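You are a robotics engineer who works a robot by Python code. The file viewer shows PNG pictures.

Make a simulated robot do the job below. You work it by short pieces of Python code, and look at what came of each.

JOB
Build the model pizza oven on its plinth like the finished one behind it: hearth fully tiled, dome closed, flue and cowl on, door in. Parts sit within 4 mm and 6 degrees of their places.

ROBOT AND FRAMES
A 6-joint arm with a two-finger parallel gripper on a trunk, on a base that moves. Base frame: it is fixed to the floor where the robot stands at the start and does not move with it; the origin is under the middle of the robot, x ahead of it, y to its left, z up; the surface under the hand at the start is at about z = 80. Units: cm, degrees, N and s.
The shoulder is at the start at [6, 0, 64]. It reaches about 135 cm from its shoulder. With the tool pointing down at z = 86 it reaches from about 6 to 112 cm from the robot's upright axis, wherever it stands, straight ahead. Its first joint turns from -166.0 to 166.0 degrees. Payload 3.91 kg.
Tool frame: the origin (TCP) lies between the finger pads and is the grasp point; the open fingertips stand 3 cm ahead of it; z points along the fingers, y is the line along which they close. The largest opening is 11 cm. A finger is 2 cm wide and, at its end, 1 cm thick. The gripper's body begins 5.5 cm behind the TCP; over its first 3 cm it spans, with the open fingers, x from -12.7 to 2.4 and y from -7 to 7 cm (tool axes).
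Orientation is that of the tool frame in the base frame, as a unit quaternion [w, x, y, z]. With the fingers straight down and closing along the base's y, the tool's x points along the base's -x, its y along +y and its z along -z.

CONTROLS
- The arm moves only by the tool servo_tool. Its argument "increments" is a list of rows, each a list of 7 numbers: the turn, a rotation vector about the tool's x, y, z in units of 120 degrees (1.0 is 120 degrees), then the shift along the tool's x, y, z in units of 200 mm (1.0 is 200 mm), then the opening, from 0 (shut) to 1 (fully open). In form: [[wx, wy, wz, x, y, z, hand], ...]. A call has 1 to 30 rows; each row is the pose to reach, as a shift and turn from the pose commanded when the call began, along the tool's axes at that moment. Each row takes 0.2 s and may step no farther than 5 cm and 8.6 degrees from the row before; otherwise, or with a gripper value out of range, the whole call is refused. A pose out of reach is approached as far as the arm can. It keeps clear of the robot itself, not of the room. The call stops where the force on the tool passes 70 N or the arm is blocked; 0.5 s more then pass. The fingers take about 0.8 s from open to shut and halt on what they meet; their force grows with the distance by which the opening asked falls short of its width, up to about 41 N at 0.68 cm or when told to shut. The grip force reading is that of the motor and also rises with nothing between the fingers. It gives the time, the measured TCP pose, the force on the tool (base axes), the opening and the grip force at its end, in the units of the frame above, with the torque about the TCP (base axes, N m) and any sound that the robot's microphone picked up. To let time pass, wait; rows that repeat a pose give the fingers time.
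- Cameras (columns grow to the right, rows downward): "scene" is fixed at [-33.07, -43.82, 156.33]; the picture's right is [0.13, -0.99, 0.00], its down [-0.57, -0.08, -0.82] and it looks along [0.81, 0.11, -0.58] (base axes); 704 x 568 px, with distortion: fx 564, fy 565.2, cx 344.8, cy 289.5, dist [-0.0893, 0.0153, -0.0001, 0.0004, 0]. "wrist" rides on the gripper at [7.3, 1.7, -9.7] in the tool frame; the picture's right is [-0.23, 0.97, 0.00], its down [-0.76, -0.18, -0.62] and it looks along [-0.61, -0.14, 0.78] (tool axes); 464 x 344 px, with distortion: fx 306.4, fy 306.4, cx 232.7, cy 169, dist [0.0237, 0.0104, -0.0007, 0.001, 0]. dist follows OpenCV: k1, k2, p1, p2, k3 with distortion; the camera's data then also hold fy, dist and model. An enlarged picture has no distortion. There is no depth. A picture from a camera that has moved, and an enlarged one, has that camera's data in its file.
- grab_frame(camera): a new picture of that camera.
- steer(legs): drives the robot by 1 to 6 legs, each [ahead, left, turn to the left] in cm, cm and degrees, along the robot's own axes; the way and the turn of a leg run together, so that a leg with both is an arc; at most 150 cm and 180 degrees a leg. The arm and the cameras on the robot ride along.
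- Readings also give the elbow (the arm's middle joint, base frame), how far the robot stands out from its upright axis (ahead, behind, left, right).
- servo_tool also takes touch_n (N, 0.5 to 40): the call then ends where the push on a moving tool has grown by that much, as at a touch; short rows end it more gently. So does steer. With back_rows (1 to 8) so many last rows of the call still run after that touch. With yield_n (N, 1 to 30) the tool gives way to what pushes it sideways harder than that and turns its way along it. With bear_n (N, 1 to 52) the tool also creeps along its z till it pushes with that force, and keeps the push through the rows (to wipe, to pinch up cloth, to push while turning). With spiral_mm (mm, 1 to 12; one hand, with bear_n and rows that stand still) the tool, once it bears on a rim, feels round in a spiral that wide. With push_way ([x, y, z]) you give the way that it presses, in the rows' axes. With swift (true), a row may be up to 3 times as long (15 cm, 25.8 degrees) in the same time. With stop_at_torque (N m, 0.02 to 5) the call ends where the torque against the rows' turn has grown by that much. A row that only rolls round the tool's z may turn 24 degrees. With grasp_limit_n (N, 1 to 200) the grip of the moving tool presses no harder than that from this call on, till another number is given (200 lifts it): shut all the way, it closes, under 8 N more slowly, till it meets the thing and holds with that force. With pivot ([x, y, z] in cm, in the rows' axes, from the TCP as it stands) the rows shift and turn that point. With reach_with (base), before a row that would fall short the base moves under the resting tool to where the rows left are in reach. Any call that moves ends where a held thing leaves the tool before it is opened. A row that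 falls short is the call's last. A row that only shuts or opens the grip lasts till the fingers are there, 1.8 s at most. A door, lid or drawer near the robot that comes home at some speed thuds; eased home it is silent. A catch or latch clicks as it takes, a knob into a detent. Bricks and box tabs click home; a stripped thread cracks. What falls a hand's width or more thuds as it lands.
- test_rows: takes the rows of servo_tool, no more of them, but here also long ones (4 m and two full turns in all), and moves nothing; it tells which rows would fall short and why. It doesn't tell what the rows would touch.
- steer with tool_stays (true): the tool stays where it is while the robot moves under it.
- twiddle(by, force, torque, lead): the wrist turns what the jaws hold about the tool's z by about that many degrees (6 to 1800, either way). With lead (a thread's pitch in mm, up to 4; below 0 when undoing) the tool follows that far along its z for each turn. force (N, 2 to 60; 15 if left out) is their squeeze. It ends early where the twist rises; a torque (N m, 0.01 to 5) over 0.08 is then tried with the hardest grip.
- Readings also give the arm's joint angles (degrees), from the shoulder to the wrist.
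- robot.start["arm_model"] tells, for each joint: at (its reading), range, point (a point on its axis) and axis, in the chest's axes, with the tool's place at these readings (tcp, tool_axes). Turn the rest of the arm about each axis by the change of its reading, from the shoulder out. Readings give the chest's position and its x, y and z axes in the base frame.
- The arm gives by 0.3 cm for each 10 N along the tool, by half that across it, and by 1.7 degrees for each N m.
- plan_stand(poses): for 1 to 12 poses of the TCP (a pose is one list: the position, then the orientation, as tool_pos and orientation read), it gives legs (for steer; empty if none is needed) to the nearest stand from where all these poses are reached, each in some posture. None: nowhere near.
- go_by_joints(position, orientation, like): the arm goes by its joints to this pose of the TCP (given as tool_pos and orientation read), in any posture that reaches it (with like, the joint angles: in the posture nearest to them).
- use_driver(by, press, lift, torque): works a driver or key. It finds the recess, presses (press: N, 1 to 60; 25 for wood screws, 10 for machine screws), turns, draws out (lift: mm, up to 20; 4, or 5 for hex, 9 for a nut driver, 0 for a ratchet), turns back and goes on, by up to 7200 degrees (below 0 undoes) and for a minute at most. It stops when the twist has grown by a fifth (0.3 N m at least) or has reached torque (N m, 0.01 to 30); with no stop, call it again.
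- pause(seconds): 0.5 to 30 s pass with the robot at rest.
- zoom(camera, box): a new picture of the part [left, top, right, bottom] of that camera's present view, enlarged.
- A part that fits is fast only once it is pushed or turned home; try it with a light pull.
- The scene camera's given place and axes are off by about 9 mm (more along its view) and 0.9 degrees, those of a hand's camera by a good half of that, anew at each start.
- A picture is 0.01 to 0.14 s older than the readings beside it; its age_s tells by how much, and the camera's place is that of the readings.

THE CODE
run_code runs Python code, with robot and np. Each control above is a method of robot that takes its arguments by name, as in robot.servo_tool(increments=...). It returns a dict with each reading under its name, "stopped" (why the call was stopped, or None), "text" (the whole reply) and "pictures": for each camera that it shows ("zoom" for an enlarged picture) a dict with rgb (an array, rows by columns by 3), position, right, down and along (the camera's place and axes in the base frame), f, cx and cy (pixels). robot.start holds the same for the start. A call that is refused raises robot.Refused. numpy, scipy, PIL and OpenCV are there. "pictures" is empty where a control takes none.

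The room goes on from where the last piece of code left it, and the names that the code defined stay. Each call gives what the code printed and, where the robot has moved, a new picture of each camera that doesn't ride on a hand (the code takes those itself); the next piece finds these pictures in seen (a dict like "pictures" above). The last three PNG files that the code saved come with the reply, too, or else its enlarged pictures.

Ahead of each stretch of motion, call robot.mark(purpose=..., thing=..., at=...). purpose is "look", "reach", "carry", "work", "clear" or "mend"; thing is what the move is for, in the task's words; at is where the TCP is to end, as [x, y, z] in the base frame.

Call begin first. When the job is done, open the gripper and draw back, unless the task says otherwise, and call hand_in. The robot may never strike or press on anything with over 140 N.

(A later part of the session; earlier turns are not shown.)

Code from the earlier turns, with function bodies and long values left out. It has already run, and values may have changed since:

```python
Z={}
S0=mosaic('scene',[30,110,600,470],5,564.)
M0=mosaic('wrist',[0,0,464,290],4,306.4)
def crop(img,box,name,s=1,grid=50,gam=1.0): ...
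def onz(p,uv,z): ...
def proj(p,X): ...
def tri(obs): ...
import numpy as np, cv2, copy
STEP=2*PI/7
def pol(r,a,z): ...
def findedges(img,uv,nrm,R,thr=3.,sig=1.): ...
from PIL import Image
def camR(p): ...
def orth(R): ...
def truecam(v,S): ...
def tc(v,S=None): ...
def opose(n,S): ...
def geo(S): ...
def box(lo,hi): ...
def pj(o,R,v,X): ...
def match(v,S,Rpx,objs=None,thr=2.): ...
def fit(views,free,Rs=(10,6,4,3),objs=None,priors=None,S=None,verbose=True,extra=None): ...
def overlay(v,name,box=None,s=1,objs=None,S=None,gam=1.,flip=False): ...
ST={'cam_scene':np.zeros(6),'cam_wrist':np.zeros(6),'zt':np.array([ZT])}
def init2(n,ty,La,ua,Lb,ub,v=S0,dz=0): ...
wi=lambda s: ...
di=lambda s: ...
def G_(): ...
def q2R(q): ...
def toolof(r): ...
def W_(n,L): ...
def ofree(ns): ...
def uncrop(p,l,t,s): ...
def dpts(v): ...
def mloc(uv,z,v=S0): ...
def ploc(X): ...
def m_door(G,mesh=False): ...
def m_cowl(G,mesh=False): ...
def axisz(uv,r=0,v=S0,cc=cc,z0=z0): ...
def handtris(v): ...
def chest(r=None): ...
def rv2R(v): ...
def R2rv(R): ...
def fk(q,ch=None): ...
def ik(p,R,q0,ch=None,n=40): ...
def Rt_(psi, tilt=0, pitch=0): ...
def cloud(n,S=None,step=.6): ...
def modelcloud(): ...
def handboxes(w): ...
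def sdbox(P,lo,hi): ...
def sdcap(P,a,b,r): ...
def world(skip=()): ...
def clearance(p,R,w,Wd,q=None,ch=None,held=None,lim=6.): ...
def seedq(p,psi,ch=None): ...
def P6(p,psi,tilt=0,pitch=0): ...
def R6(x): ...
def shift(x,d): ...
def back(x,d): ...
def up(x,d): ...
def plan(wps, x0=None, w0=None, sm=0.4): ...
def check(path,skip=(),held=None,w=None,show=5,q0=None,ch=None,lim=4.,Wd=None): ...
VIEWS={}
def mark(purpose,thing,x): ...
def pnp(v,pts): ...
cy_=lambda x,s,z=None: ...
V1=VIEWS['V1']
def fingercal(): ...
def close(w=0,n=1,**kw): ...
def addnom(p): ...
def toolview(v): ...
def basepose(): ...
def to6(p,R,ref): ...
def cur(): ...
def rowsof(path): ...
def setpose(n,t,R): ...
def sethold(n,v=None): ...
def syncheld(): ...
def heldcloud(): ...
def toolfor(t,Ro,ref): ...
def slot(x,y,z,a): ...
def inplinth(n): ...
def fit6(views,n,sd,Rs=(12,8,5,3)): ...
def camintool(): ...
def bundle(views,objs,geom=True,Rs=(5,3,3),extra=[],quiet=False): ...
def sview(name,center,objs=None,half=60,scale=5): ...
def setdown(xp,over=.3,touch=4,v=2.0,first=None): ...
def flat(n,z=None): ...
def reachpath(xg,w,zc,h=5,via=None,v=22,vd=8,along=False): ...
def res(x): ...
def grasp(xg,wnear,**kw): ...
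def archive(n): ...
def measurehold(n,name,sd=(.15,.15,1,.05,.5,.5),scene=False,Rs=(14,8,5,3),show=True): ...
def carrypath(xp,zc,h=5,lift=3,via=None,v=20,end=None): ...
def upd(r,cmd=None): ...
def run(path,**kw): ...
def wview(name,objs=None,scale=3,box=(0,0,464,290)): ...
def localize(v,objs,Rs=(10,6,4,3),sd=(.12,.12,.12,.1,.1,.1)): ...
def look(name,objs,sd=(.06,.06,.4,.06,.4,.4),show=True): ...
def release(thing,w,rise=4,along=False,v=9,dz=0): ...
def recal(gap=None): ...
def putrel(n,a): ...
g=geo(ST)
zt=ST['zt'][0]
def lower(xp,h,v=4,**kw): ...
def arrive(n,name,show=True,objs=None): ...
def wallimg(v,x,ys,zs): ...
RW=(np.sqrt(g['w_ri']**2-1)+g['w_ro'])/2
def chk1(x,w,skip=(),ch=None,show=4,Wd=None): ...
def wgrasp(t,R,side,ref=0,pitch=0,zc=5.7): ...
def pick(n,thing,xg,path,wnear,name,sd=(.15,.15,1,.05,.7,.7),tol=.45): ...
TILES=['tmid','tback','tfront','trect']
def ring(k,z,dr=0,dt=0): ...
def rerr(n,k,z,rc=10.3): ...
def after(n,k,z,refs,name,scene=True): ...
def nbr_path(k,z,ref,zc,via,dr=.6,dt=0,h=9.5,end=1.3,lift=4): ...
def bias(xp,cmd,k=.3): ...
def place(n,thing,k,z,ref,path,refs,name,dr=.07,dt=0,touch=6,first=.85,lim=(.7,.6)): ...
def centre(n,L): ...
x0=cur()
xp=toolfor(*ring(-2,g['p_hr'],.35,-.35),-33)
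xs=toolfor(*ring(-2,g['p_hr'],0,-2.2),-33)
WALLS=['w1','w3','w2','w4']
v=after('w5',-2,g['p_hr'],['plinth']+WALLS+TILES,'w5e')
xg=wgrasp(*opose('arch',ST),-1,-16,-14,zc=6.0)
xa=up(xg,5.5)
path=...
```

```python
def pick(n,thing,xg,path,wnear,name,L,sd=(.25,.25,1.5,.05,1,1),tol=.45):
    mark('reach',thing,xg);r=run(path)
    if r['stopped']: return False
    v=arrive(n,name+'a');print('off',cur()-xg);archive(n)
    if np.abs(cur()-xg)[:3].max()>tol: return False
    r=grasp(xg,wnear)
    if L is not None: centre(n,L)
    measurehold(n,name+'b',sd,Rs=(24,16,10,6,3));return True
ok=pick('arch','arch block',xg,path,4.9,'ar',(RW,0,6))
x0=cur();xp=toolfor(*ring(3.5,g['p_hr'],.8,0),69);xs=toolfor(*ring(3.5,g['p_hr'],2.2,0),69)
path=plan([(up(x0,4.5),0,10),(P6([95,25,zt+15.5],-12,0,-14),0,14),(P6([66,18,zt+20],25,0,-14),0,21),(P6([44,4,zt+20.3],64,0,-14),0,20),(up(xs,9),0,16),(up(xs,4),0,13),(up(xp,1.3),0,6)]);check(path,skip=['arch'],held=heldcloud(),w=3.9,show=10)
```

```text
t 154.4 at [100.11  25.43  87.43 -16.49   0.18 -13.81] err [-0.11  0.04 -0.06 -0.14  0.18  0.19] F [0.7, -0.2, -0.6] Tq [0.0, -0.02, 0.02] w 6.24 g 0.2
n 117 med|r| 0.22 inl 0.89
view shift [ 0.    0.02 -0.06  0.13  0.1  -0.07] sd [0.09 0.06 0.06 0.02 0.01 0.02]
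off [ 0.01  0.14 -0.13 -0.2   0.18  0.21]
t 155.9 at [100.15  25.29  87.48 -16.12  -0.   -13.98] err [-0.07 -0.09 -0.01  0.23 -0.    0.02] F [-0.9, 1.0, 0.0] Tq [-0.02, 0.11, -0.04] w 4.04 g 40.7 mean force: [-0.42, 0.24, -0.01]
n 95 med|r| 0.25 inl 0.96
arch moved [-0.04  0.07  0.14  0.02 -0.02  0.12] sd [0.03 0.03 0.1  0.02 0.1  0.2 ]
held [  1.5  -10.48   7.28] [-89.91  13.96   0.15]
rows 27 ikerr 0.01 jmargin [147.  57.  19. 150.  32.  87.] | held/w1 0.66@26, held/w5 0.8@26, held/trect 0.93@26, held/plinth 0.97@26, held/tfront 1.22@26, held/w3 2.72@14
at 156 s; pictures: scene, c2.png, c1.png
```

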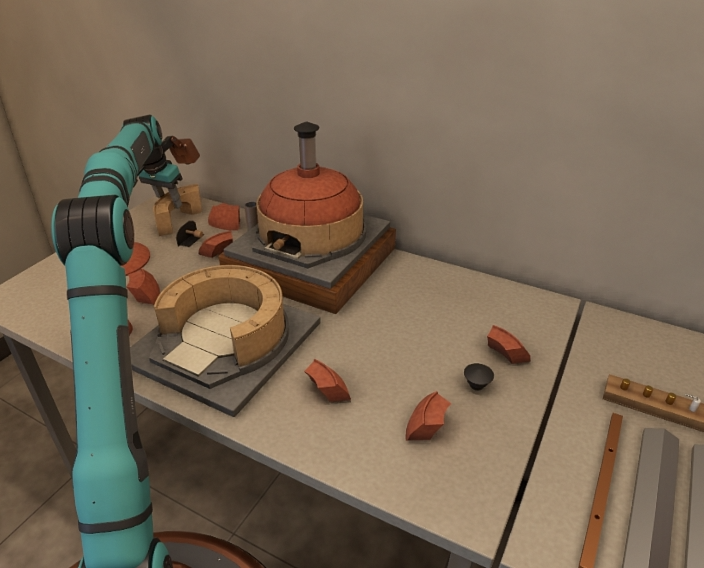

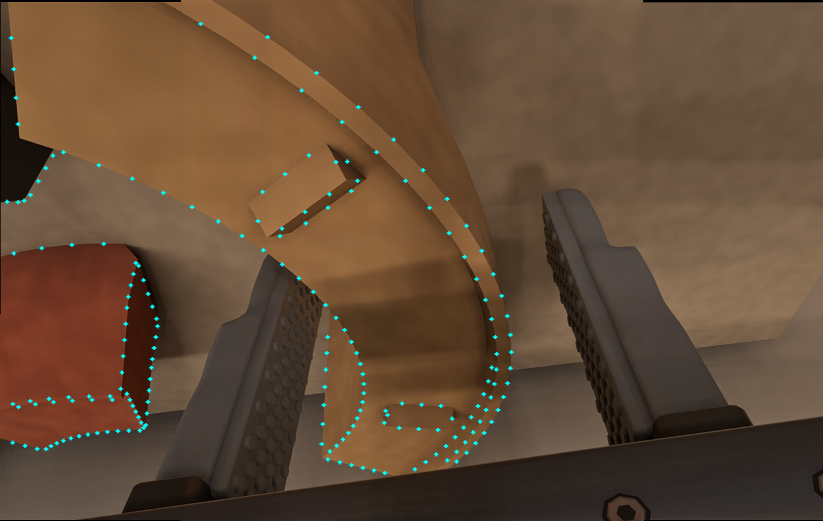

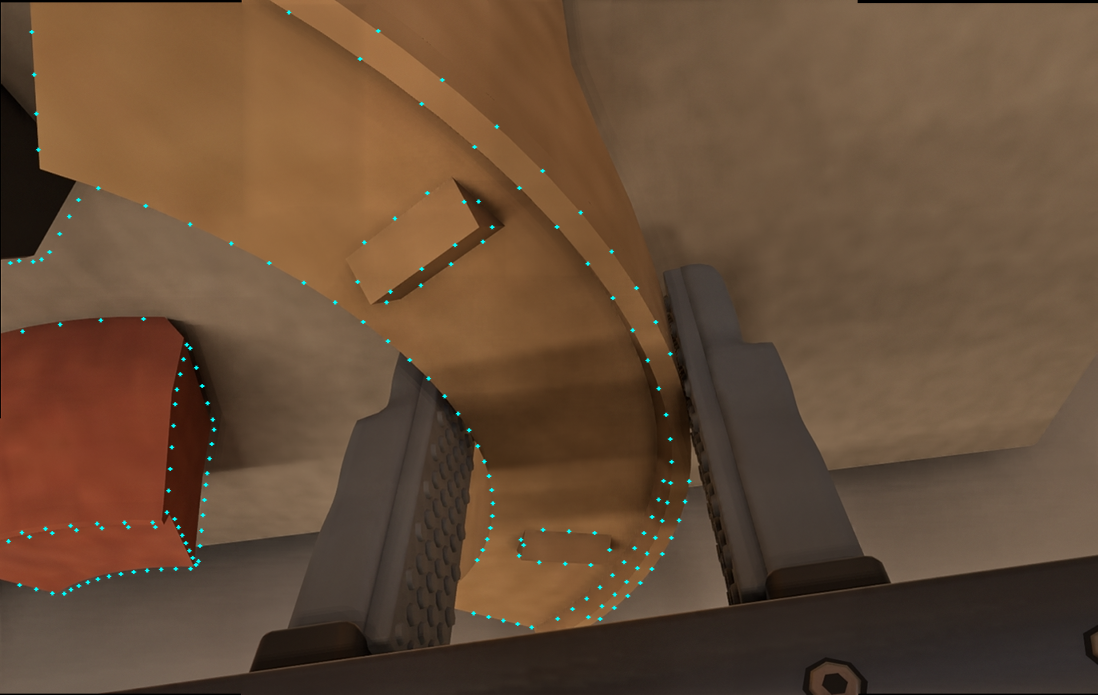

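```python
xp=toolfor(*ring(3.5,g['p_hr'],.9,0),69)
path=plan([(up(x0,4.5),0,10),(P6([95,25,zt+15.5],-12,0,-14),0,14),(P6([66,18,zt+20],25,0,-14),0,21),(P6([44,4,zt+20.3],64,0,-14),0,20),(up(xs,9),0,16),(up(xs,4),0,13),(up(xp,1.5),0,6)])
mark('carry','arch block',xp);r=run(path)
v=look('arc',['plinth']+WALLS+TILES);print(rerr('arch',3.5,g['p_hr']))
s=sview('s',W_('plinth',(-8,0,6)),half=55,scale=6);overlay(s,'c2',[0,0,1000,800],1.4)
```

```text
t 162.3 at [ 40.41  -2.07  92.02  69.22  -0.04 -13.96] err [-0.12  0.05 -0.19 -0.15  0.08  0.  ] F [0.5, 0.4, -6.5] Tq [-0.01, 0.1, -0.01] w 4.04 g 41.3
n 147 med|r| 0.38 inl 0.99
view shift [ 0.02 -0.06 -0.06  0.01  0.03  0.06] sd [0.08 0.08 0.06 0.03 0.03 0.04]
n 102 med|r| 0.28 inl 0.94
arch moved [-0.01 -0.01 -0.03 -0.01  0.01 -0.02] sd [0.03 0.02 0.09 0.02 0.09 0.17]
in plinth [ -1.    -0.01   4.62 179.76  -0.03   0.11] held [  1.51 -10.48   7.29] [-89.88  13.97   0.14]
[ 1.   -0.04  1.38 -0.24 -0.03  0.11]
at 162 s; pictures: scene, c1.png, c2.png
```

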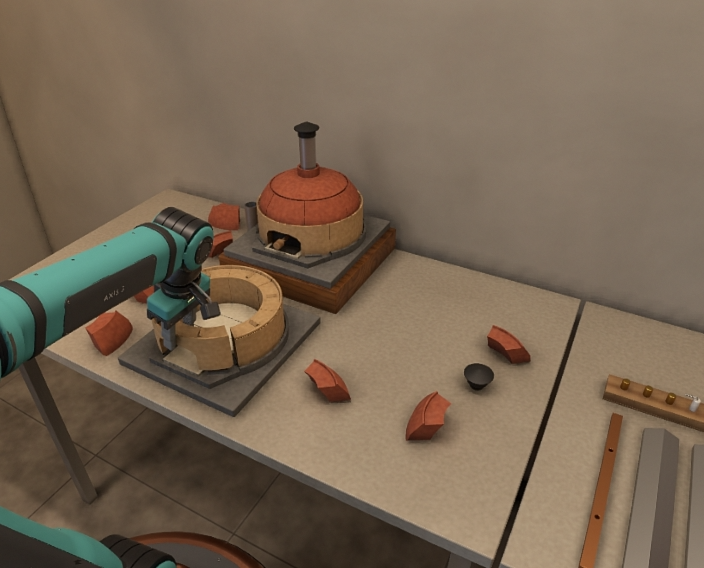

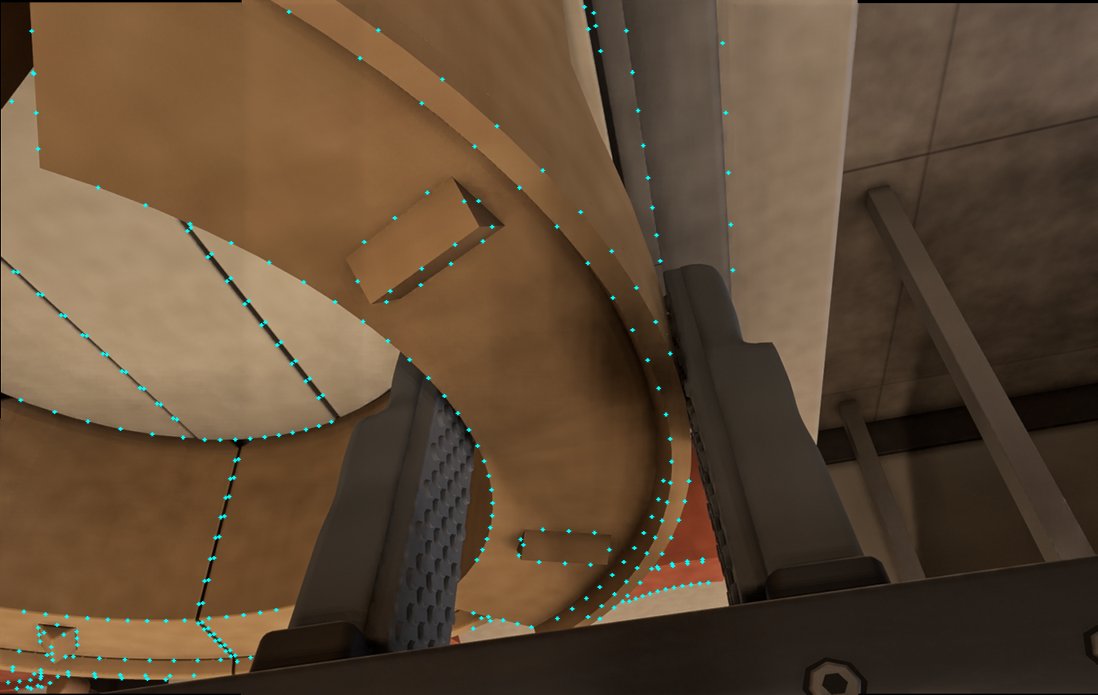

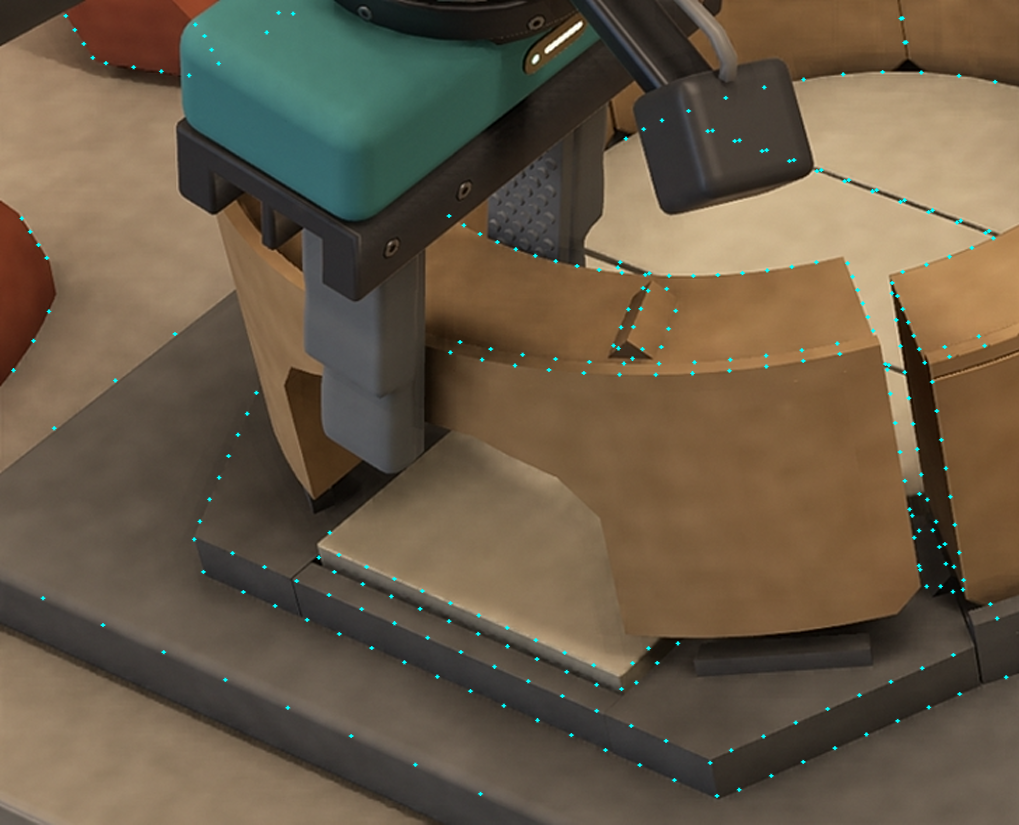

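```python
t,R=opose('arch',ST)
for uv in[(626,633),(313,497)]: print('jamb',R.T@(onz(tc(s),uncrop(uv,0,0,1.4),t[2])-t))
xq=bias(toolfor(*ring(3.5,g['p_hr'],.1,0.0),69),path[-1])
r=run(plan([(up(xq,.8),0,2.2),(up(xq,-.3),0,2)],sm=.2),touch_n=7)
v=look('ard',['plinth']+WALLS+TILES,show=False);print(rerr('arch',3.5,g['p_hr']))
s=sview('s',W_('plinth',(-8,0,6)),half=55,scale=6);overlay(s,'c2',[0,0,1000,800],1.4)
```

```text
jamb [11.66  4.55  0.02]
jamb [11.61 -4.63  0.02]
STOPPED stopped in row 7: the force on the tool changed by as much as was asked; the commanded pos
t 164.2 at [ 41.25  -2.36  91.09  69.51  -0.08 -14.07] err [ 0.01  0.01  0.68  0.18 -0.01 -0.09] F [0.2, -0.3, -6.3] Tq [0.03, 0.12, -0.01] w 4.04 g 41.3
n 138 med|r| 0.25 inl 1.0
view shift [-0.01 -0.05  0.02 -0.   -0.02  0.06] sd [0.08 0.09 0.04 0.03 0.03 0.03]
n 102 med|r| 0.22 inl 0.94
arch moved [-0.01  0.03 -0.18 -0.02 -0.57 -0.14] sd [0.03 0.02 0.1  0.02 0.1  0.17]
in plinth [ -0.13   0.07   3.66 179.95  -0.67  -0.06] held [  1.49 -10.46   7.31] [-89.69  13.41   0.04]
[ 0.13 -0.08  0.45 -0.05 -0.67 -0.06]
at 164 s; pictures: scene, c2.png
```

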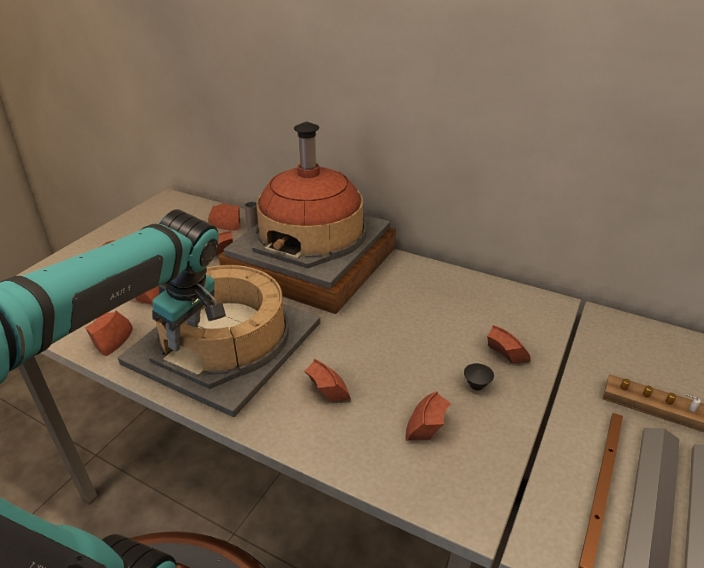

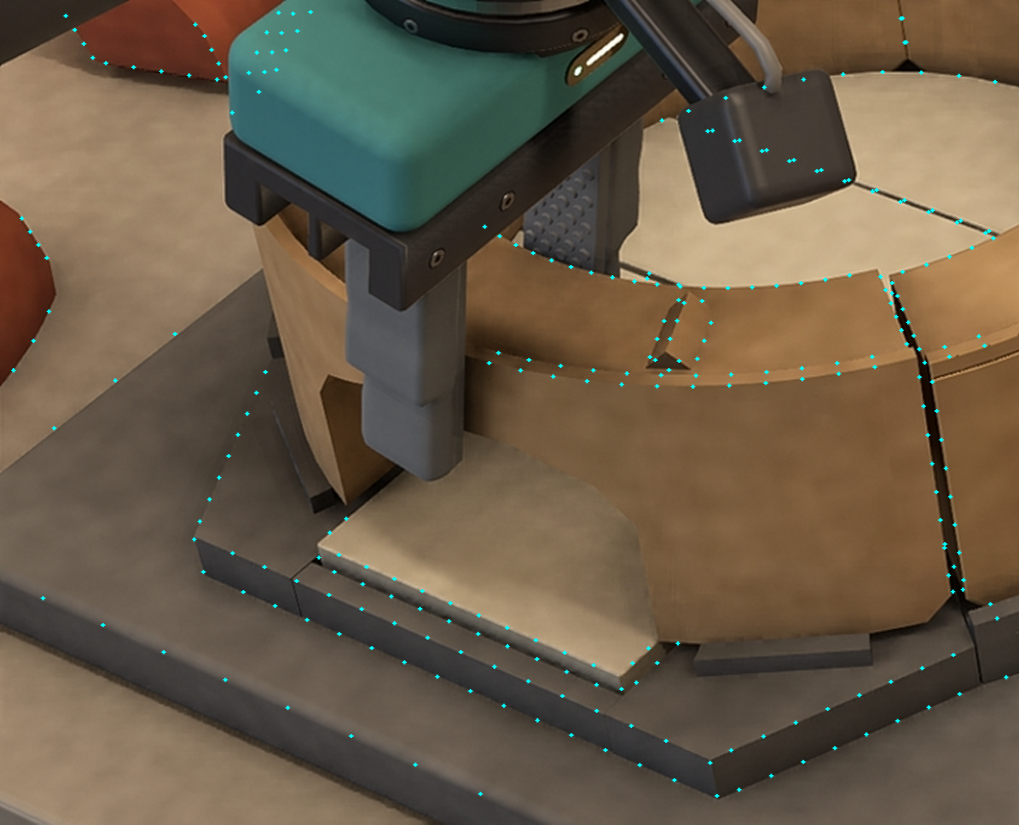

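```python
xq=toolfor(*ring(3.5,g['p_hr'],0.0,0.03),69);print(xq-cur())
r=run(np.array([np.r_[up(xq,z),0] for z in(.55,.55,.4,.2,0,-.15,-.3)]),touch_n=7)
v=look('are',['plinth']+WALLS+TILES,show=False);print(rerr('arch',3.5,g['p_hr']))
s=sview('s',W_('plinth',(-8,0,6)),half=55,scale=6);overlay(s,'c2',[0,0,1000,800],1.4)
```

```text
[ 0.11 -0.06 -0.45  0.05  0.06  0.67]
STOPPED stopped in row 6: the force on the tool changed by as much as was asked; the commanded pos
t 166.0 at [ 41.3   -2.47  91.07  69.67  -0.2  -13.9 ] err [-0.06 -0.03  0.67  0.1  -0.23 -0.49] F [0.4, -0.4, -5.0] Tq [0.02, 0.07, 0.02] w 4.0 g 41.5
n 132 med|r| 0.25 inl 0.99
view shift [ 0.   -0.09 -0.01  0.03  0.07  0.07] sd [0.08 0.09 0.04 0.03 0.03 0.03]
n 98 med|r| 0.21 inl 0.95
arch moved [ 0.    0.01  0.   -0.01 -0.11 -0.04] sd [0.03 0.02 0.09 0.02 0.1  0.17]
in plinth [  -0.06    0.09    3.64 -179.91   -0.63   -0.18] held [  1.48 -10.46   7.32] [-89.69  13.3    0.  ]
[ 0.06 -0.08  0.45  0.09 -0.63 -0.18]
at 166 s; pictures: scene, c2.png
```

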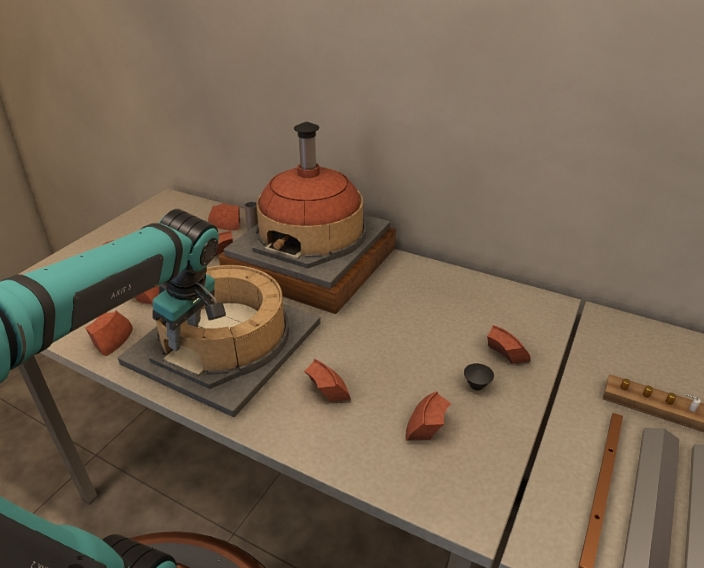

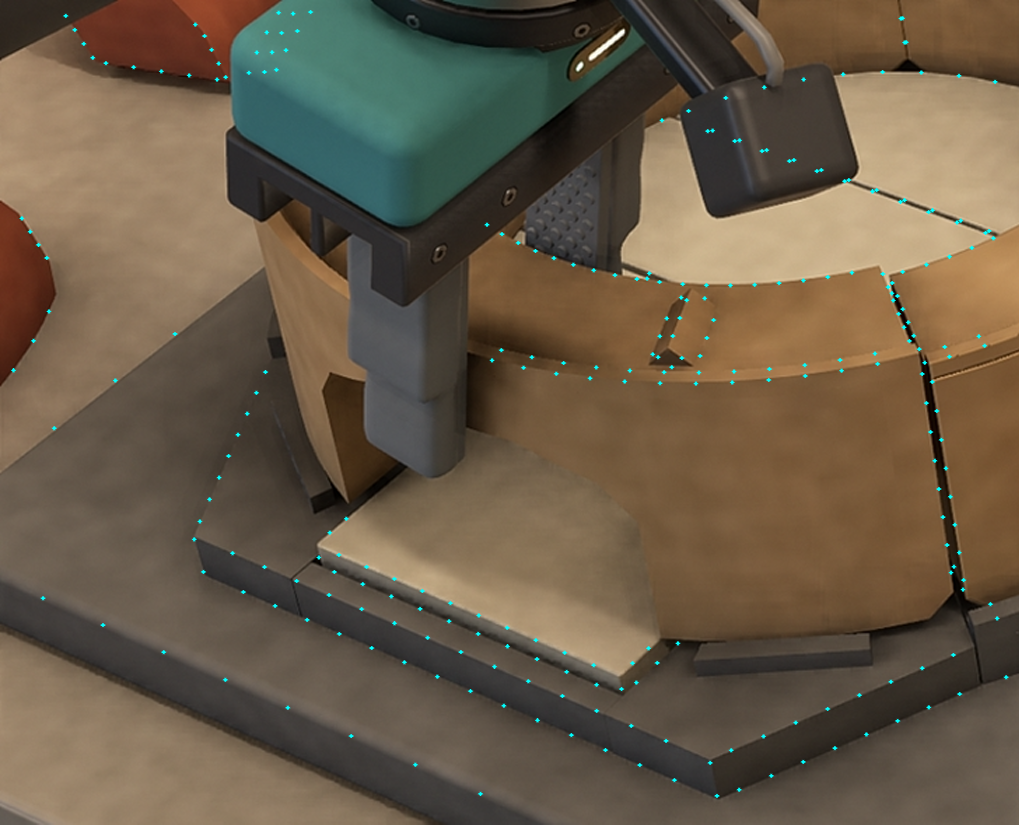

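```python
crop(VIEWS['V19']['rgb'],[950,100,1372,450],'c1',3,50,gam=.55)
crop(S0['rgb'],[660,1130,860,1300],'c2',5,25,gam=.55)
crop(s['rgb'],[150,200,320,400],'c3',5,25,gam=.5)
```

```text
at 166 s; pictures: c1.png, c2.png, c3.png
```

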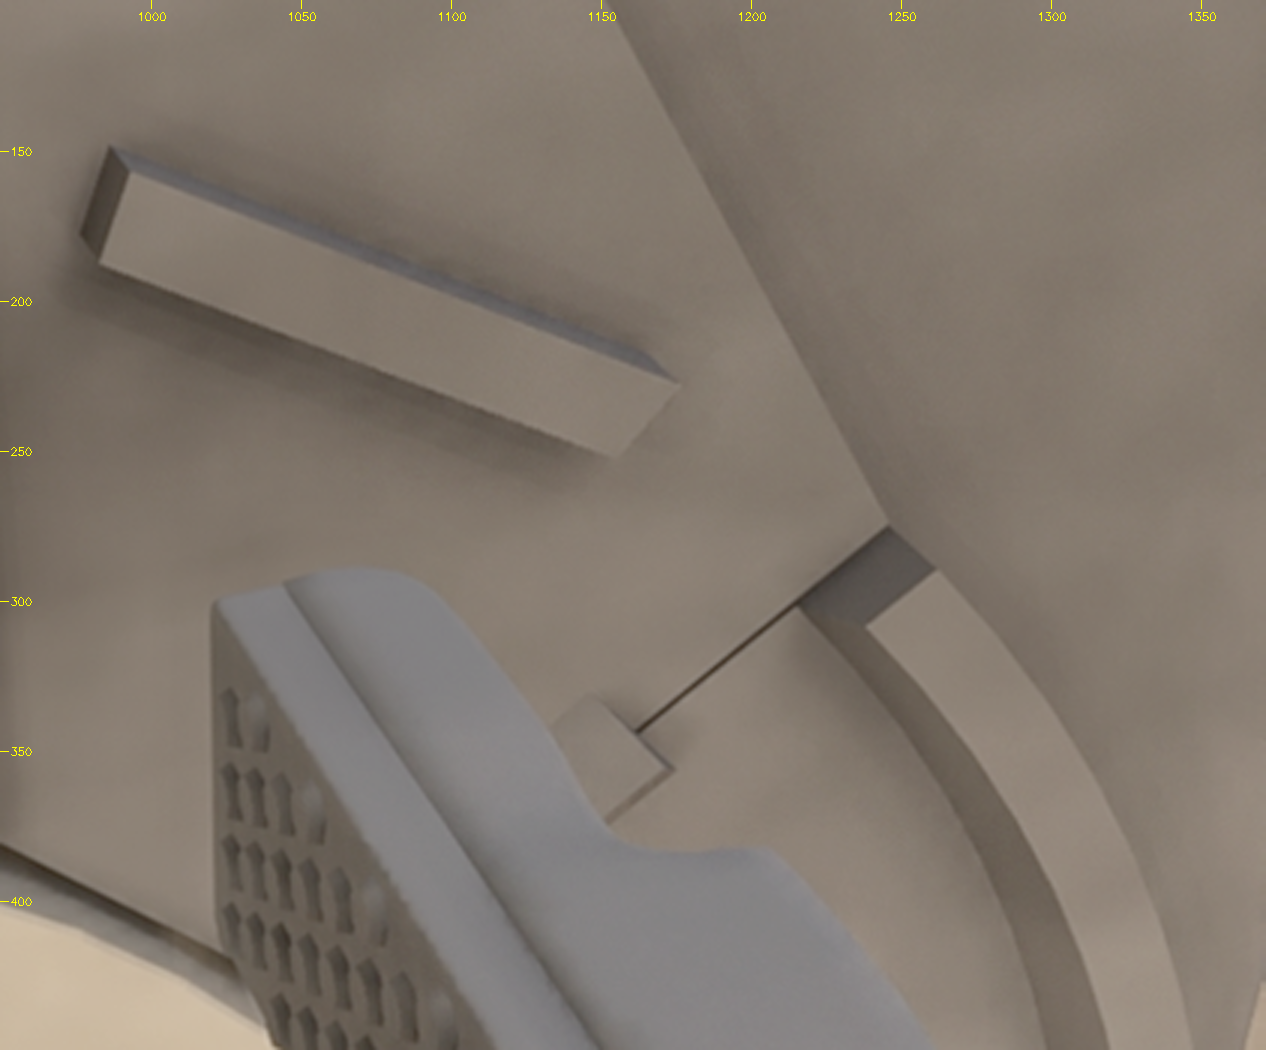

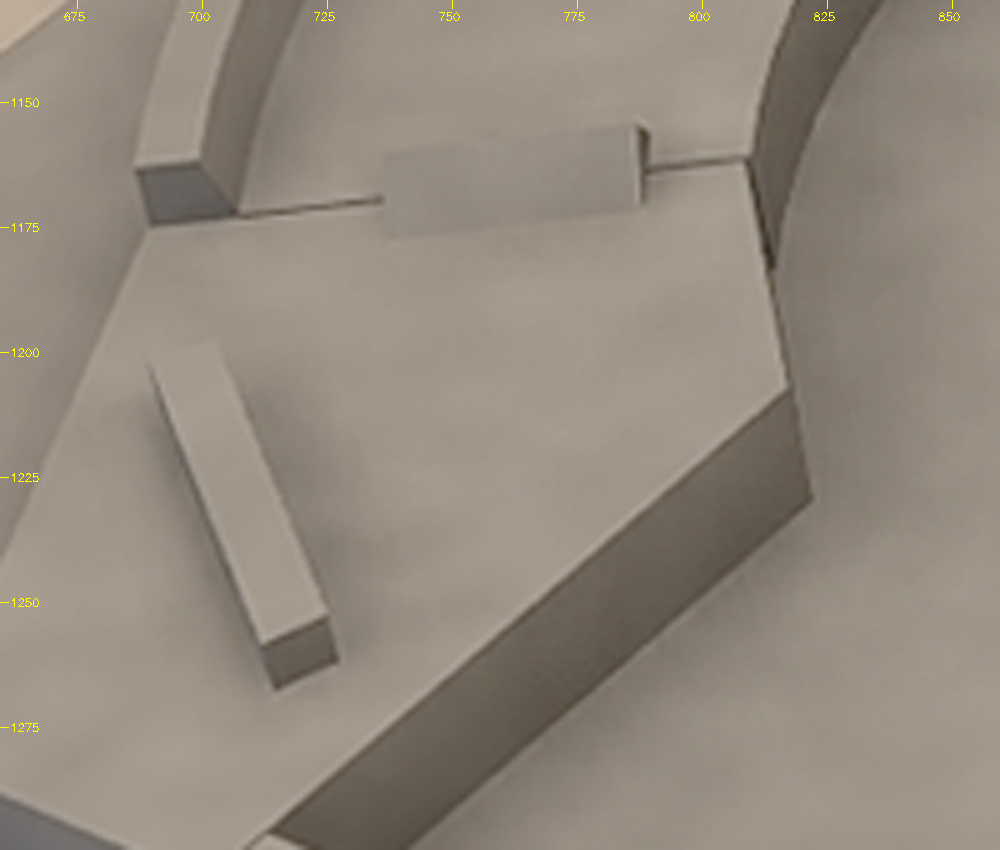

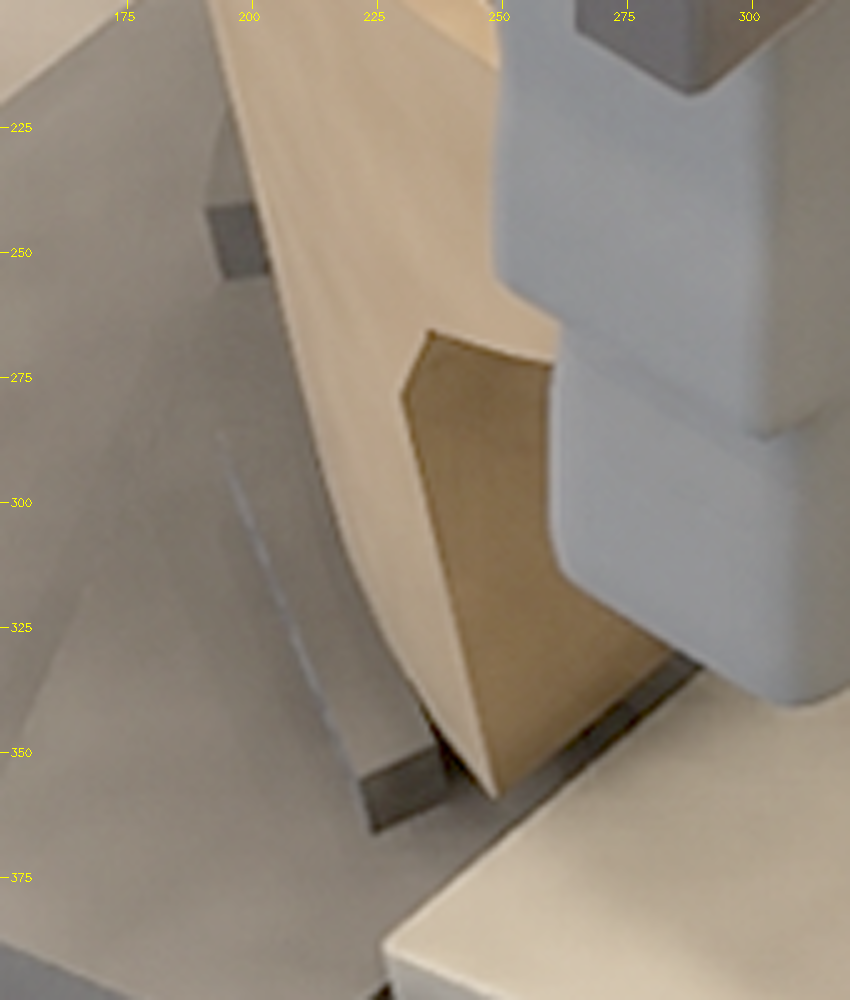

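```python
v19=tc(VIEWS['V19']);s0=tc(S0);B={}
for k,a,b in[('near in top',(99,263),(327,614)),('near out top',(131,170),(261,645)),('far in top',(613,459),(217,342)),('far out top',(681,385),(147,357)),('near in bot',(81,232),(339,662))]:
    X,e=tri([(v19,uncrop(a,950,100,3)),(s0,uncrop(b,660,1130,5))]);B[k]=ploc(X);print(k,B[k].round(3),np.hypot(*B[k][:2]).round(3),np.round(e,3))
a,b=B['near in top'][:2],B['far in top'][:2];d=(b-a)/np.linalg.norm(b-a);n=np.array([-d[1],d[0]]);n*=np.sign(n@a);print('dist',n@a,n)
t,R=opose('arch',ST);A_=np.linspace(-STEP,STEP,200);P=np.array([ploc(t+R@pol(g['w_ro'],x,0)) for x in A_]);i=(P[:,:2]@n).argmax();print('left',(P[:,:2]@n).max(),P[i]);n2=n*[1,-1];i=(P[:,:2]@n2).argmax();print('right',(P[:,:2]@n2).max(),P[i])
for w in WALLS: print(w,rerr(w,dict(w1=2,w3=1,w2=0,w4=-1,w5=-2)[w],g['p_hr']))
```

```text
near in top [-11.48   5.41   3.71] 12.685 [0. 0.]
near out top [-11.98   5.61   3.7 ] 13.228 [0. 0.]
far in top [-9.46  8.45  3.69] 12.689 [0. 0.]
far out top [-9.85  8.83  3.68] 13.228 [0. 0.]
near in bot [-11.47   5.42   3.2 ] 12.689 [0.01 0.01]
dist 12.55453621938479 [-0.83  0.55]
left 12.593393078227512 [-10.51   6.94   3.74]
right 12.48917477362616 [-10.49  -6.79   3.59]
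w1 [ 0.03  0.05 -0.   -0.02  0.    0.  ]
w3 [ 0.06  0.01 -0.   -0.06  0.    0.  ]
w2 [ 0.04  0.08 -0.    0.23  0.    0.  ]
w4 [ 0.04  0.09 -0.   -0.1   0.    0.  ]
w5 [-0.01  0.1  -0.   -0.03  0.    0.  ]
at 166 s; pictures: none, as the robot has not moved
```

```python
xq=toolfor(*ring(3.5,g['p_hr'],-0.06,0.07),69);xq[5]=cur()[5]+.35;print(xq-cur())
r=run(np.array([np.r_[up(xq,z),0] for z in(.62,.62,.55,.35,.15,0,-.15,-.3)]),touch_n=7)
v=look('arf',['plinth']+WALLS+TILES,show=False);print(rerr('arch',3.5,g['p_hr']))
s=sview('s',W_('plinth',(-8,0,6)),half=55,scale=6);overlay(s,'c2',[0,0,1000,800],1.4)
```

```text
[ 0.07 -0.1  -0.45 -0.09  0.18  0.35]
STOPPED stopped in row 8: the force on the tool changed by as much as was asked; the commanded pos
t 168.3 at [ 41.4   -2.52  90.72  69.18  -0.04 -13.16] err [ 0.   -0.02  0.32 -0.4  -0.11  0.42] F [0.1, 0.9, -5.4] Tq [0.07, 0.07, 0.01] w 4.0 g 41.0
n 121 med|r| 0.26 inl 0.99
view shift [-0.02 -0.11  0.04  0.    0.03  0.02] sd [0.08 0.06 0.04 0.02 0.02 0.02]
n 100 med|r| 0.24 inl 0.93
arch moved [-0.01  0.01 -0.02 -0.02 -0.13 -0.07] sd [0.03 0.02 0.09 0.02 0.1  0.17]
in plinth [  0.06  -0.13   3.24 179.62  -0.02  -0.08] held [  1.48 -10.45   7.34] [-89.68  13.17  -0.07]
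[-0.06  0.06  0.03 -0.38 -0.02 -0.08]
at 168 s; pictures: scene, c2.png
```

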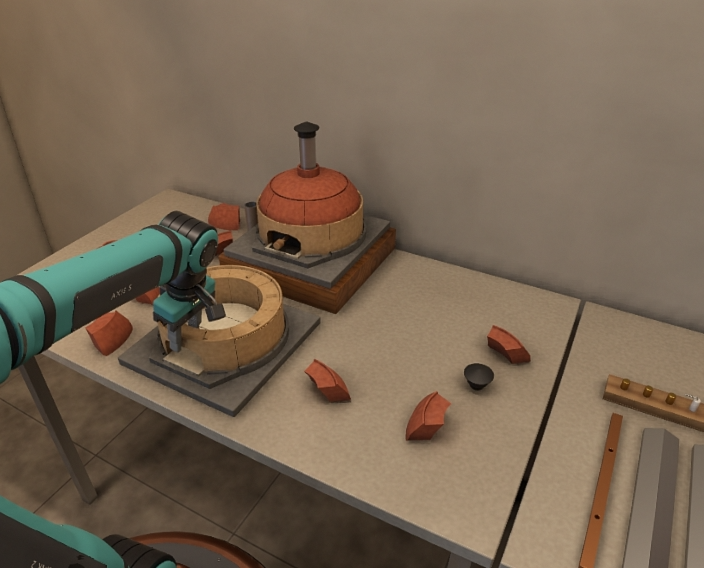

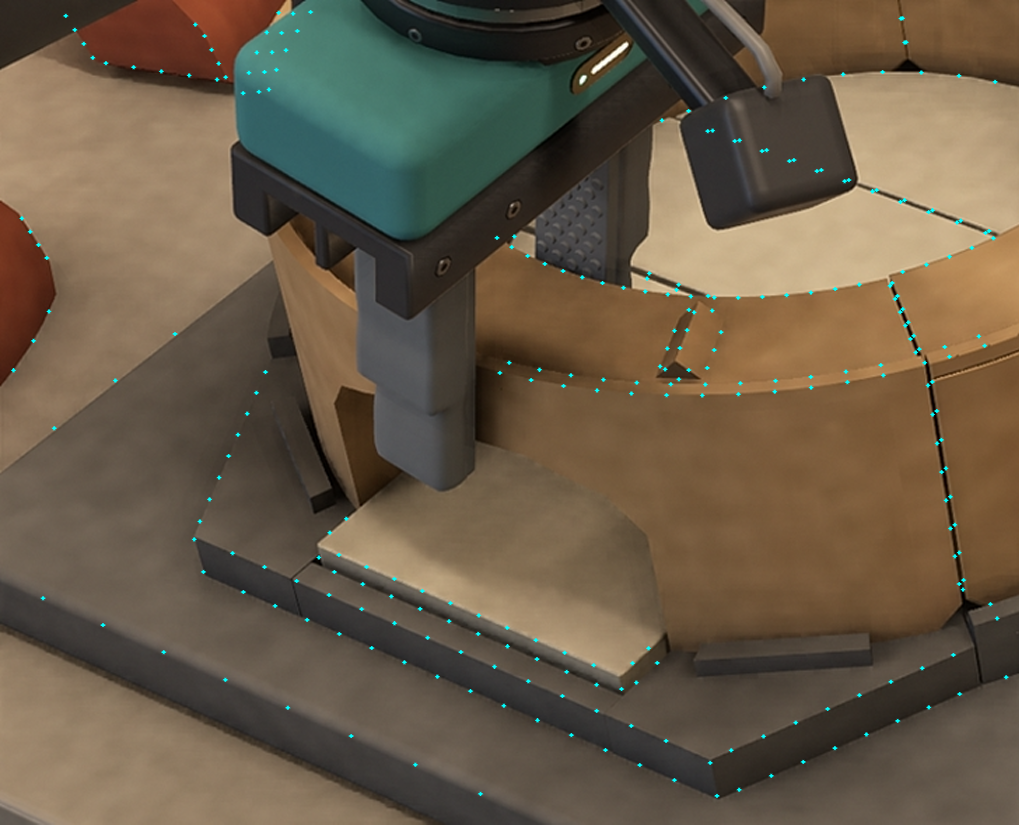

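```python
r=release('arch block',5.7,5);v=after('arch',3.5,g['p_hr'],['plinth']+WALLS+TILES,'arg');flat('arch',g['p_hr']);WALLS.append('arch')
KW=dict(w1=2,w3=1,w2=0,w4=-1,w5=-2,arch=3.5)
s=sview('s',W_('plinth',(0,0,6)),half=75,scale=6);fit([v,s],ofree(WALLS),Rs=(4,3),objs=WALLS)
for w in WALLS: print(w,rerr(w,KW[w],g['p_hr']))
ZD=g['p_hr']+g['w_h']
def dgeo(th=32,st=2.1):
    c,s_=np.cos(np.radians(th)),np.sin(np.radians(th));f=lambda r,z:(r*s_-z*c,r*c+z*s_)
    it,ik_=f(np.sqrt(g['d_ti']**2-1),g['d_h']),f(np.sqrt(g['d_mi']**2-1),g['d_zm']);ot,ok_=f(g['d_to'],g['d_hl']),f(g['d_mo'],g['d_zm'])
    ni=min(it[1],np.interp(st,[it[0],ik_[0]],[it[1],ik_[1]]));no=np.interp(st,[ot[0],ok_[0]],[ot[1],ok_[1]]);n0=(ni+no)/2;s0=st-3
    return np.array([n0*c+s0*s_,0,n0*s_-s0*c]),no-ni,(it,ik_,ot,ok_)
LD,WD,info=dgeo();print(LD,WD,np.round(info,2))
def dgrasp(t,R,side,ref=0,th=32):
    yaw=np.degrees(np.arctan2(R[1,0],R[0,0]));psi=yaw+90*side;psi+=360*np.round((ref-psi)/360);return P6(t+R@LD,psi,th*side)
def sgrasp(t,R,sg,side,ref=0,zt_=.95,pitch=0):
    a=sg*STEP/2;u=np.array([np.cos(a),np.sin(a),0]);m=sg*np.array([-np.sin(a),np.cos(a),0]);rB=np.interp(zt_,[0,g['d_zm']],[g['d_bo'],g['d_mo']])
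    L=u*7.65-m*rB*np.sin(STEP)/2+[0,0,zt_];yaw=np.degrees(np.arctan2(R[1,0],R[0,0])+a);psi=yaw+(0 if side>0 else 180);psi+=360*np.round((ref-psi)/360)
    return back(P6(t+R@L,psi,0,pitch),3),L
KD=dict(d7=3.5,d6=1.5,d2=2.5,d1=.5,d3=-.5,d5=-1.5,d4=-2.5)
for n in['d6','d2','d1','d3','d5','d4']:
    for side in(1,-1):
        x=dgrasp(*opose(n,ST),side,-20);print(n,side,x);chk1(x,5,[n])
for n in['d7','d6']:
    for sg in(1,-1):
        for side in(1,-1):
            x,_=sgrasp(*opose(n,ST),sg,side,0);print(n,'skew',sg,side,x);chk1(x,11,[n])
```

```text
t 170.8 at [ 41.42  -2.63  95.64  69.2    0.24 -13.34] err [ 0.   -0.13 -0.1  -0.01  0.17 -0.15] F [0.2, -0.6, 0.9] Tq [0.01, 0.01, 0.0] w 5.7 g 0.0
n 228 med|r| 0.46 inl 0.98
view shift [-0.02 -0.13 -0.    0.05  0.02  0.08] sd [0.08 0.07 0.07 0.03 0.05 0.03]
n 199 med|r| 0.12 inl 0.95
arch moved [ 0.    0.01 -0.01  0.03  0.    0.03] sd [0.03 0.02 0.08 0.03 0.1  0.21]
placed [-0.06  0.05  0.03 -0.38  0.    0.03]
n 615 med|r| 0.36 inl 0.95
w1 [ 0.04  0.03 -0.   -0.42  0.    0.  ]
w3 [ 0.03 -0.   -0.   -0.    0.    0.  ]
w2 [ 0.02  0.09 -0.    0.15  0.    0.  ]
w4 [ 0.02  0.1  -0.   -0.05  0.    0.  ]
w5 [-0.    0.08 -0.   -0.07  0.    0.  ]
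arch [-0.06  0.04 -0.   -0.32  0.    0.  ]
[7.02 0.   5.45] 3.401236044933192 [[-0.86  7.15]
 [ 1.9   7.14]
 [ 0.73 10.45]
 [ 4.11 10.68]]
d6 1 [ 84.13   5.33  85.49 139.14  32.     0.  ]
rows 1 ikerr 0.0 jmargin [162.  98.  48. 131.  65.  13.] | cam/model -3.14@0, body/model -1.1@0, w6/model 0.09@0, F+/model 0.64@0
d6 -1 [ 84.13   5.33  85.49 -40.86 -32.     0.  ]
rows 1 ikerr 0.0 jmargin [162.  98.  48. 131.  65. 151.] | over/model -4.02@0, body/model -1.1@0, w6/model 0.1@0, F-/model 0.64@0
d2 1 [  33.58  -49.18   85.49 -195.77   32.      0.  ]
rows 1 ikerr 0.0 jmargin [ 97.  92.  40. 145.  24.  48.] | f+/table 1.05@0, F+/table 2.77@0
d2 -1 [ 33.58 -49.18  85.49 -15.77 -32.     0.  ]
rows 1 ikerr 0.0 jmargin [ 97.  92.  40. 145.  24. 116.] | f-/table 1.05@0, F-/table 2.77@0, over/cowl 3.82@0
d1 1 [ 39.42 -27.94  85.49  41.01  32.     0.  ]
rows 1 ikerr 0.01 jmargin [127.  61.  10. 153.  79. 102.] | over/w5 -1.94@0, f+/table 1.05@0, over/w4 1.18@0, over/arch 2.06@0
d1 -1 [  39.42  -27.94   85.49 -138.99  -32.      0.  ]
rows 1 ikerr 0.01 jmargin [127.  61.  10. 153.  79.  62.] | f-/table 1.05@0, cam/w5 1.23@0, F-/table 2.77@0
d3 1 [ 53.78 -61.96  85.49  42.2   32.     0.  ]
rows 1 ikerr 0.0 jmargin [111.  95.  43. 159.  81.  74.] | f+/table 1.05@0, body/cowl 2.12@0, F+/table 2.77@0, F+/cowl 3.3@0
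d3 -1 [  53.78  -61.96   85.49 -137.8   -32.      0.  ]
rows 1 ikerr 0.0 jmargin [111.  95.  43. 159.  81.  90.] | f-/table 1.05@0, body/cowl 2.12@0, F-/table 2.77@0, F-/cowl 3.3@0
d5 1 [64.31 19.37 85.49 20.18 32.    0.  ]
rows 1 ikerr 0.0 jmargin [136.  90.  37. 131.  42. 151.] | f+/table 1.05@0, F+/table 2.77@0, over/cap 3.49@0
d5 -1 [  64.31   19.37   85.49 -159.82  -32.      0.  ]
rows 1 ikerr 0.0 jmargin [136.  90.  37. 131.  42. -29.] | f-/table 1.05@0, F-/table 2.77@0, over/d4 3.21@0
d4 1 [ 48.61  20.07  85.49 -10.5   32.     0.  ]
rows 1 ikerr 0.0 jmargin [129.  83.  29. 142.  28. 121.] | f+/table 1.05@0, F+/table 2.77@0
d4 -1 [  48.61   20.07   85.49 -190.5   -32.      0.  ]
rows 1 ikerr 0.0 jmargin [129.  83.  29. 142.  28. -59.] | f-/table 1.05@0, F-/table 2.77@0
d7 skew 1 1 [  99.89    9.94   83.99 -167.08    0.      0.  ]
rows 1 ikerr 0.0 jmargin [158.  80.  59. 164.  34.  -1.] | cam/roomwall 0.4@0, f+/table 0.95@0, f-/table 0.95@0, over/flue 2.45@0
d7 skew 1 -1 [99.89  9.94 83.99 12.92  0.    0.  ]
rows 1 ikerr 0.0 jmargin [158.  80.  59. 164.  34. 165.] | over/roomwall -1.03@0, f+/table 0.95@0, f-/table 0.95@0, F+/door 2.48@0
d7 skew -1 1 [ 99.57   8.5   83.99 141.49   0.     0.  ]
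rows 1 ikerr 0.0 jmargin [159.  81.  60. 164.  34.  36.] | F+/flue 0.74@0, body/flue 0.82@0, f+/table 0.95@0, f-/table 0.95@0
d7 skew -1 -1 [ 99.57   8.5   83.99 -38.51   0.     0.  ]
rows 1 ikerr 0.0 jmargin [159.  81.  60. 164.  34. 128.] | over/roomwall -1.89@0, F-/flue 0.74@0, body/flue 0.82@0, f+/table 0.95@0
d6 skew 1 1 [85.89  6.23 83.99 74.85  0.    0.  ]
rows 1 ikerr 0.0 jmargin [159.  96.  61. 164.  43. 102.] | f+/table 0.95@0, f-/table 0.95@0, cam/model 1.69@0, body/flue 1.95@0
d6 skew 1 -1 [  85.89    6.23   83.99 -105.15    0.      0.  ]
rows 1 ikerr 0.0 jmargin [159.  96.  61. 164.  43.  62.] | over/model -1.51@0, f+/table 0.95@0, f-/table 0.95@0, body/flue 1.95@0
d6 skew -1 1 [84.77  7.2  83.99 23.42  0.    0.  ]
rows 1 ikerr 0.0 jmargin [159.  97.  60. 164.  44. 154.] | f+/table 0.95@0, f-/table 0.95@0, F-/model 2.09@0, f-/model 2.59@0
d6 skew -1 -1 [  84.77    7.2    83.99 -156.58    0.      0.  ]
rows 1 ikerr 0.0 jmargin [159.  97.  60. 164.  44.  10.] | f+/table 0.95@0, f-/table 0.95@0, over/model 1.46@0, F+/model 2.09@0
at 171 s; pictures: scene, c1.png
```

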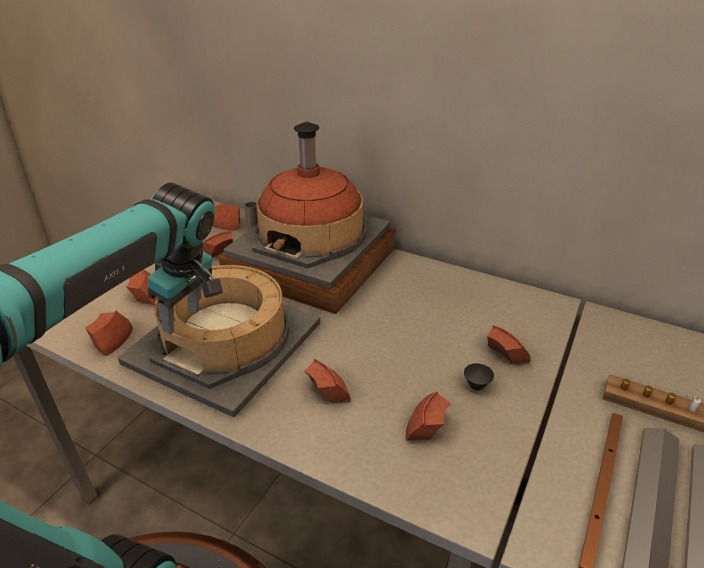

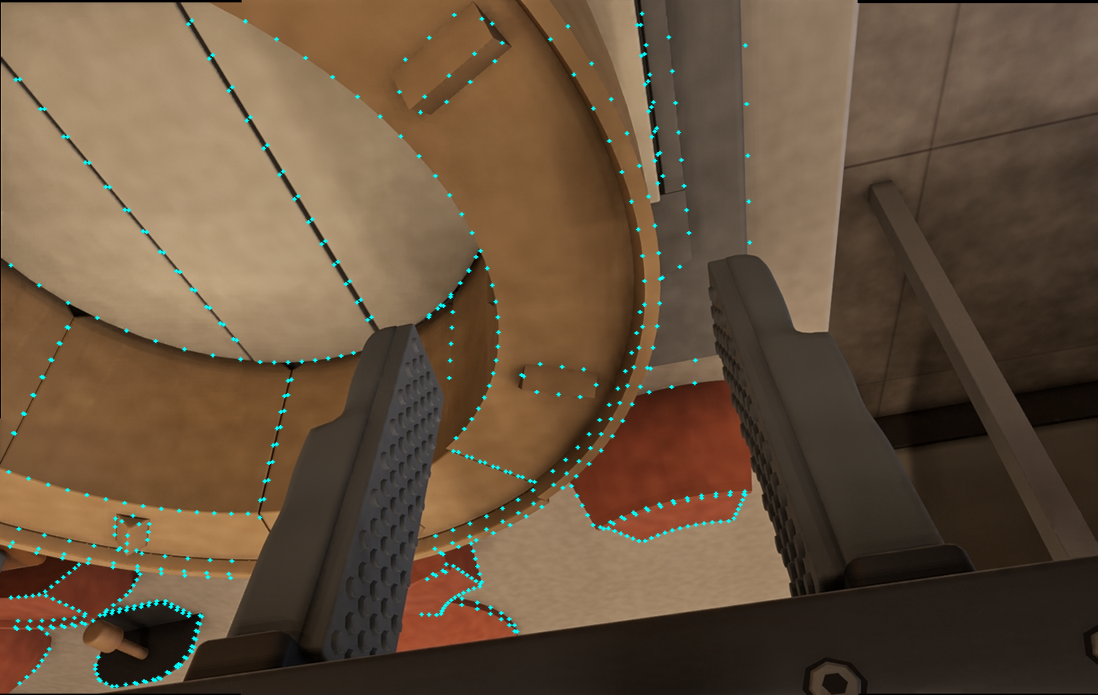

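```python
def handboxes(w):
    h=w/2
    return {'f+':((-1,h,.3),(1,h+1.05,3)),'f-':((-1,-h-1.05,.3),(1,-h,3)),'F+':((-1.1,h,-5.5),(1.1,h+1.6,.8)),'F-':((-1.1,-h-1.6,-5.5),(1.1,-h,.8)),
      'body':((-2.6,-7,-12),(2.6,7,-5.5)),'over':((-13.2,-4.5,-17),(-2.4,4.5,-5.5)),'cam':((6.3,-.8,-14),(11.6,4.4,-8.2)),'brk':((2.4,-1,-17),(9,3.5,-10.5))}
def drawhand(v,name,tool=None,s=1):
    p,R,w=tool or v['tool'];img=v['rgb'].copy()
    for k,(lo,hi) in handboxes(w).items():
        C=np.array([[x,y,z] for x in(lo[0],hi[0]) for y in(lo[1],hi[1]) for z in(lo[2],hi[2])]);U=proj(tc(v),C@R.T+p).round().astype(int)
        for i in range(8):
            for j in range(i):
                if bin(i^j).count('1')==1: cv2.line(img,tuple(U[i].tolist()),tuple(U[j].tolist()),(255,255,0),1,cv2.LINE_AA)
    Image.fromarray(cv2.resize(img,None,fx=s,fy=s)).save(name+'.png')
s=sview('s',basepose()[0]+[0,0,8],half=90,scale=4);drawhand(s,'c1')
Z['g0']=dict(S0);Z['g0']['rgb']=S0['rgb'][:520,:900];drawhand(Z['g0'],'c2',M0['tool'])
gz=Z['g'];gz['cam']='scene';drawhand(gz,'c3',(*toolview(V1),7.5))
```

```text
at 171 s; pictures: c1.png, c2.png, c3.png
```

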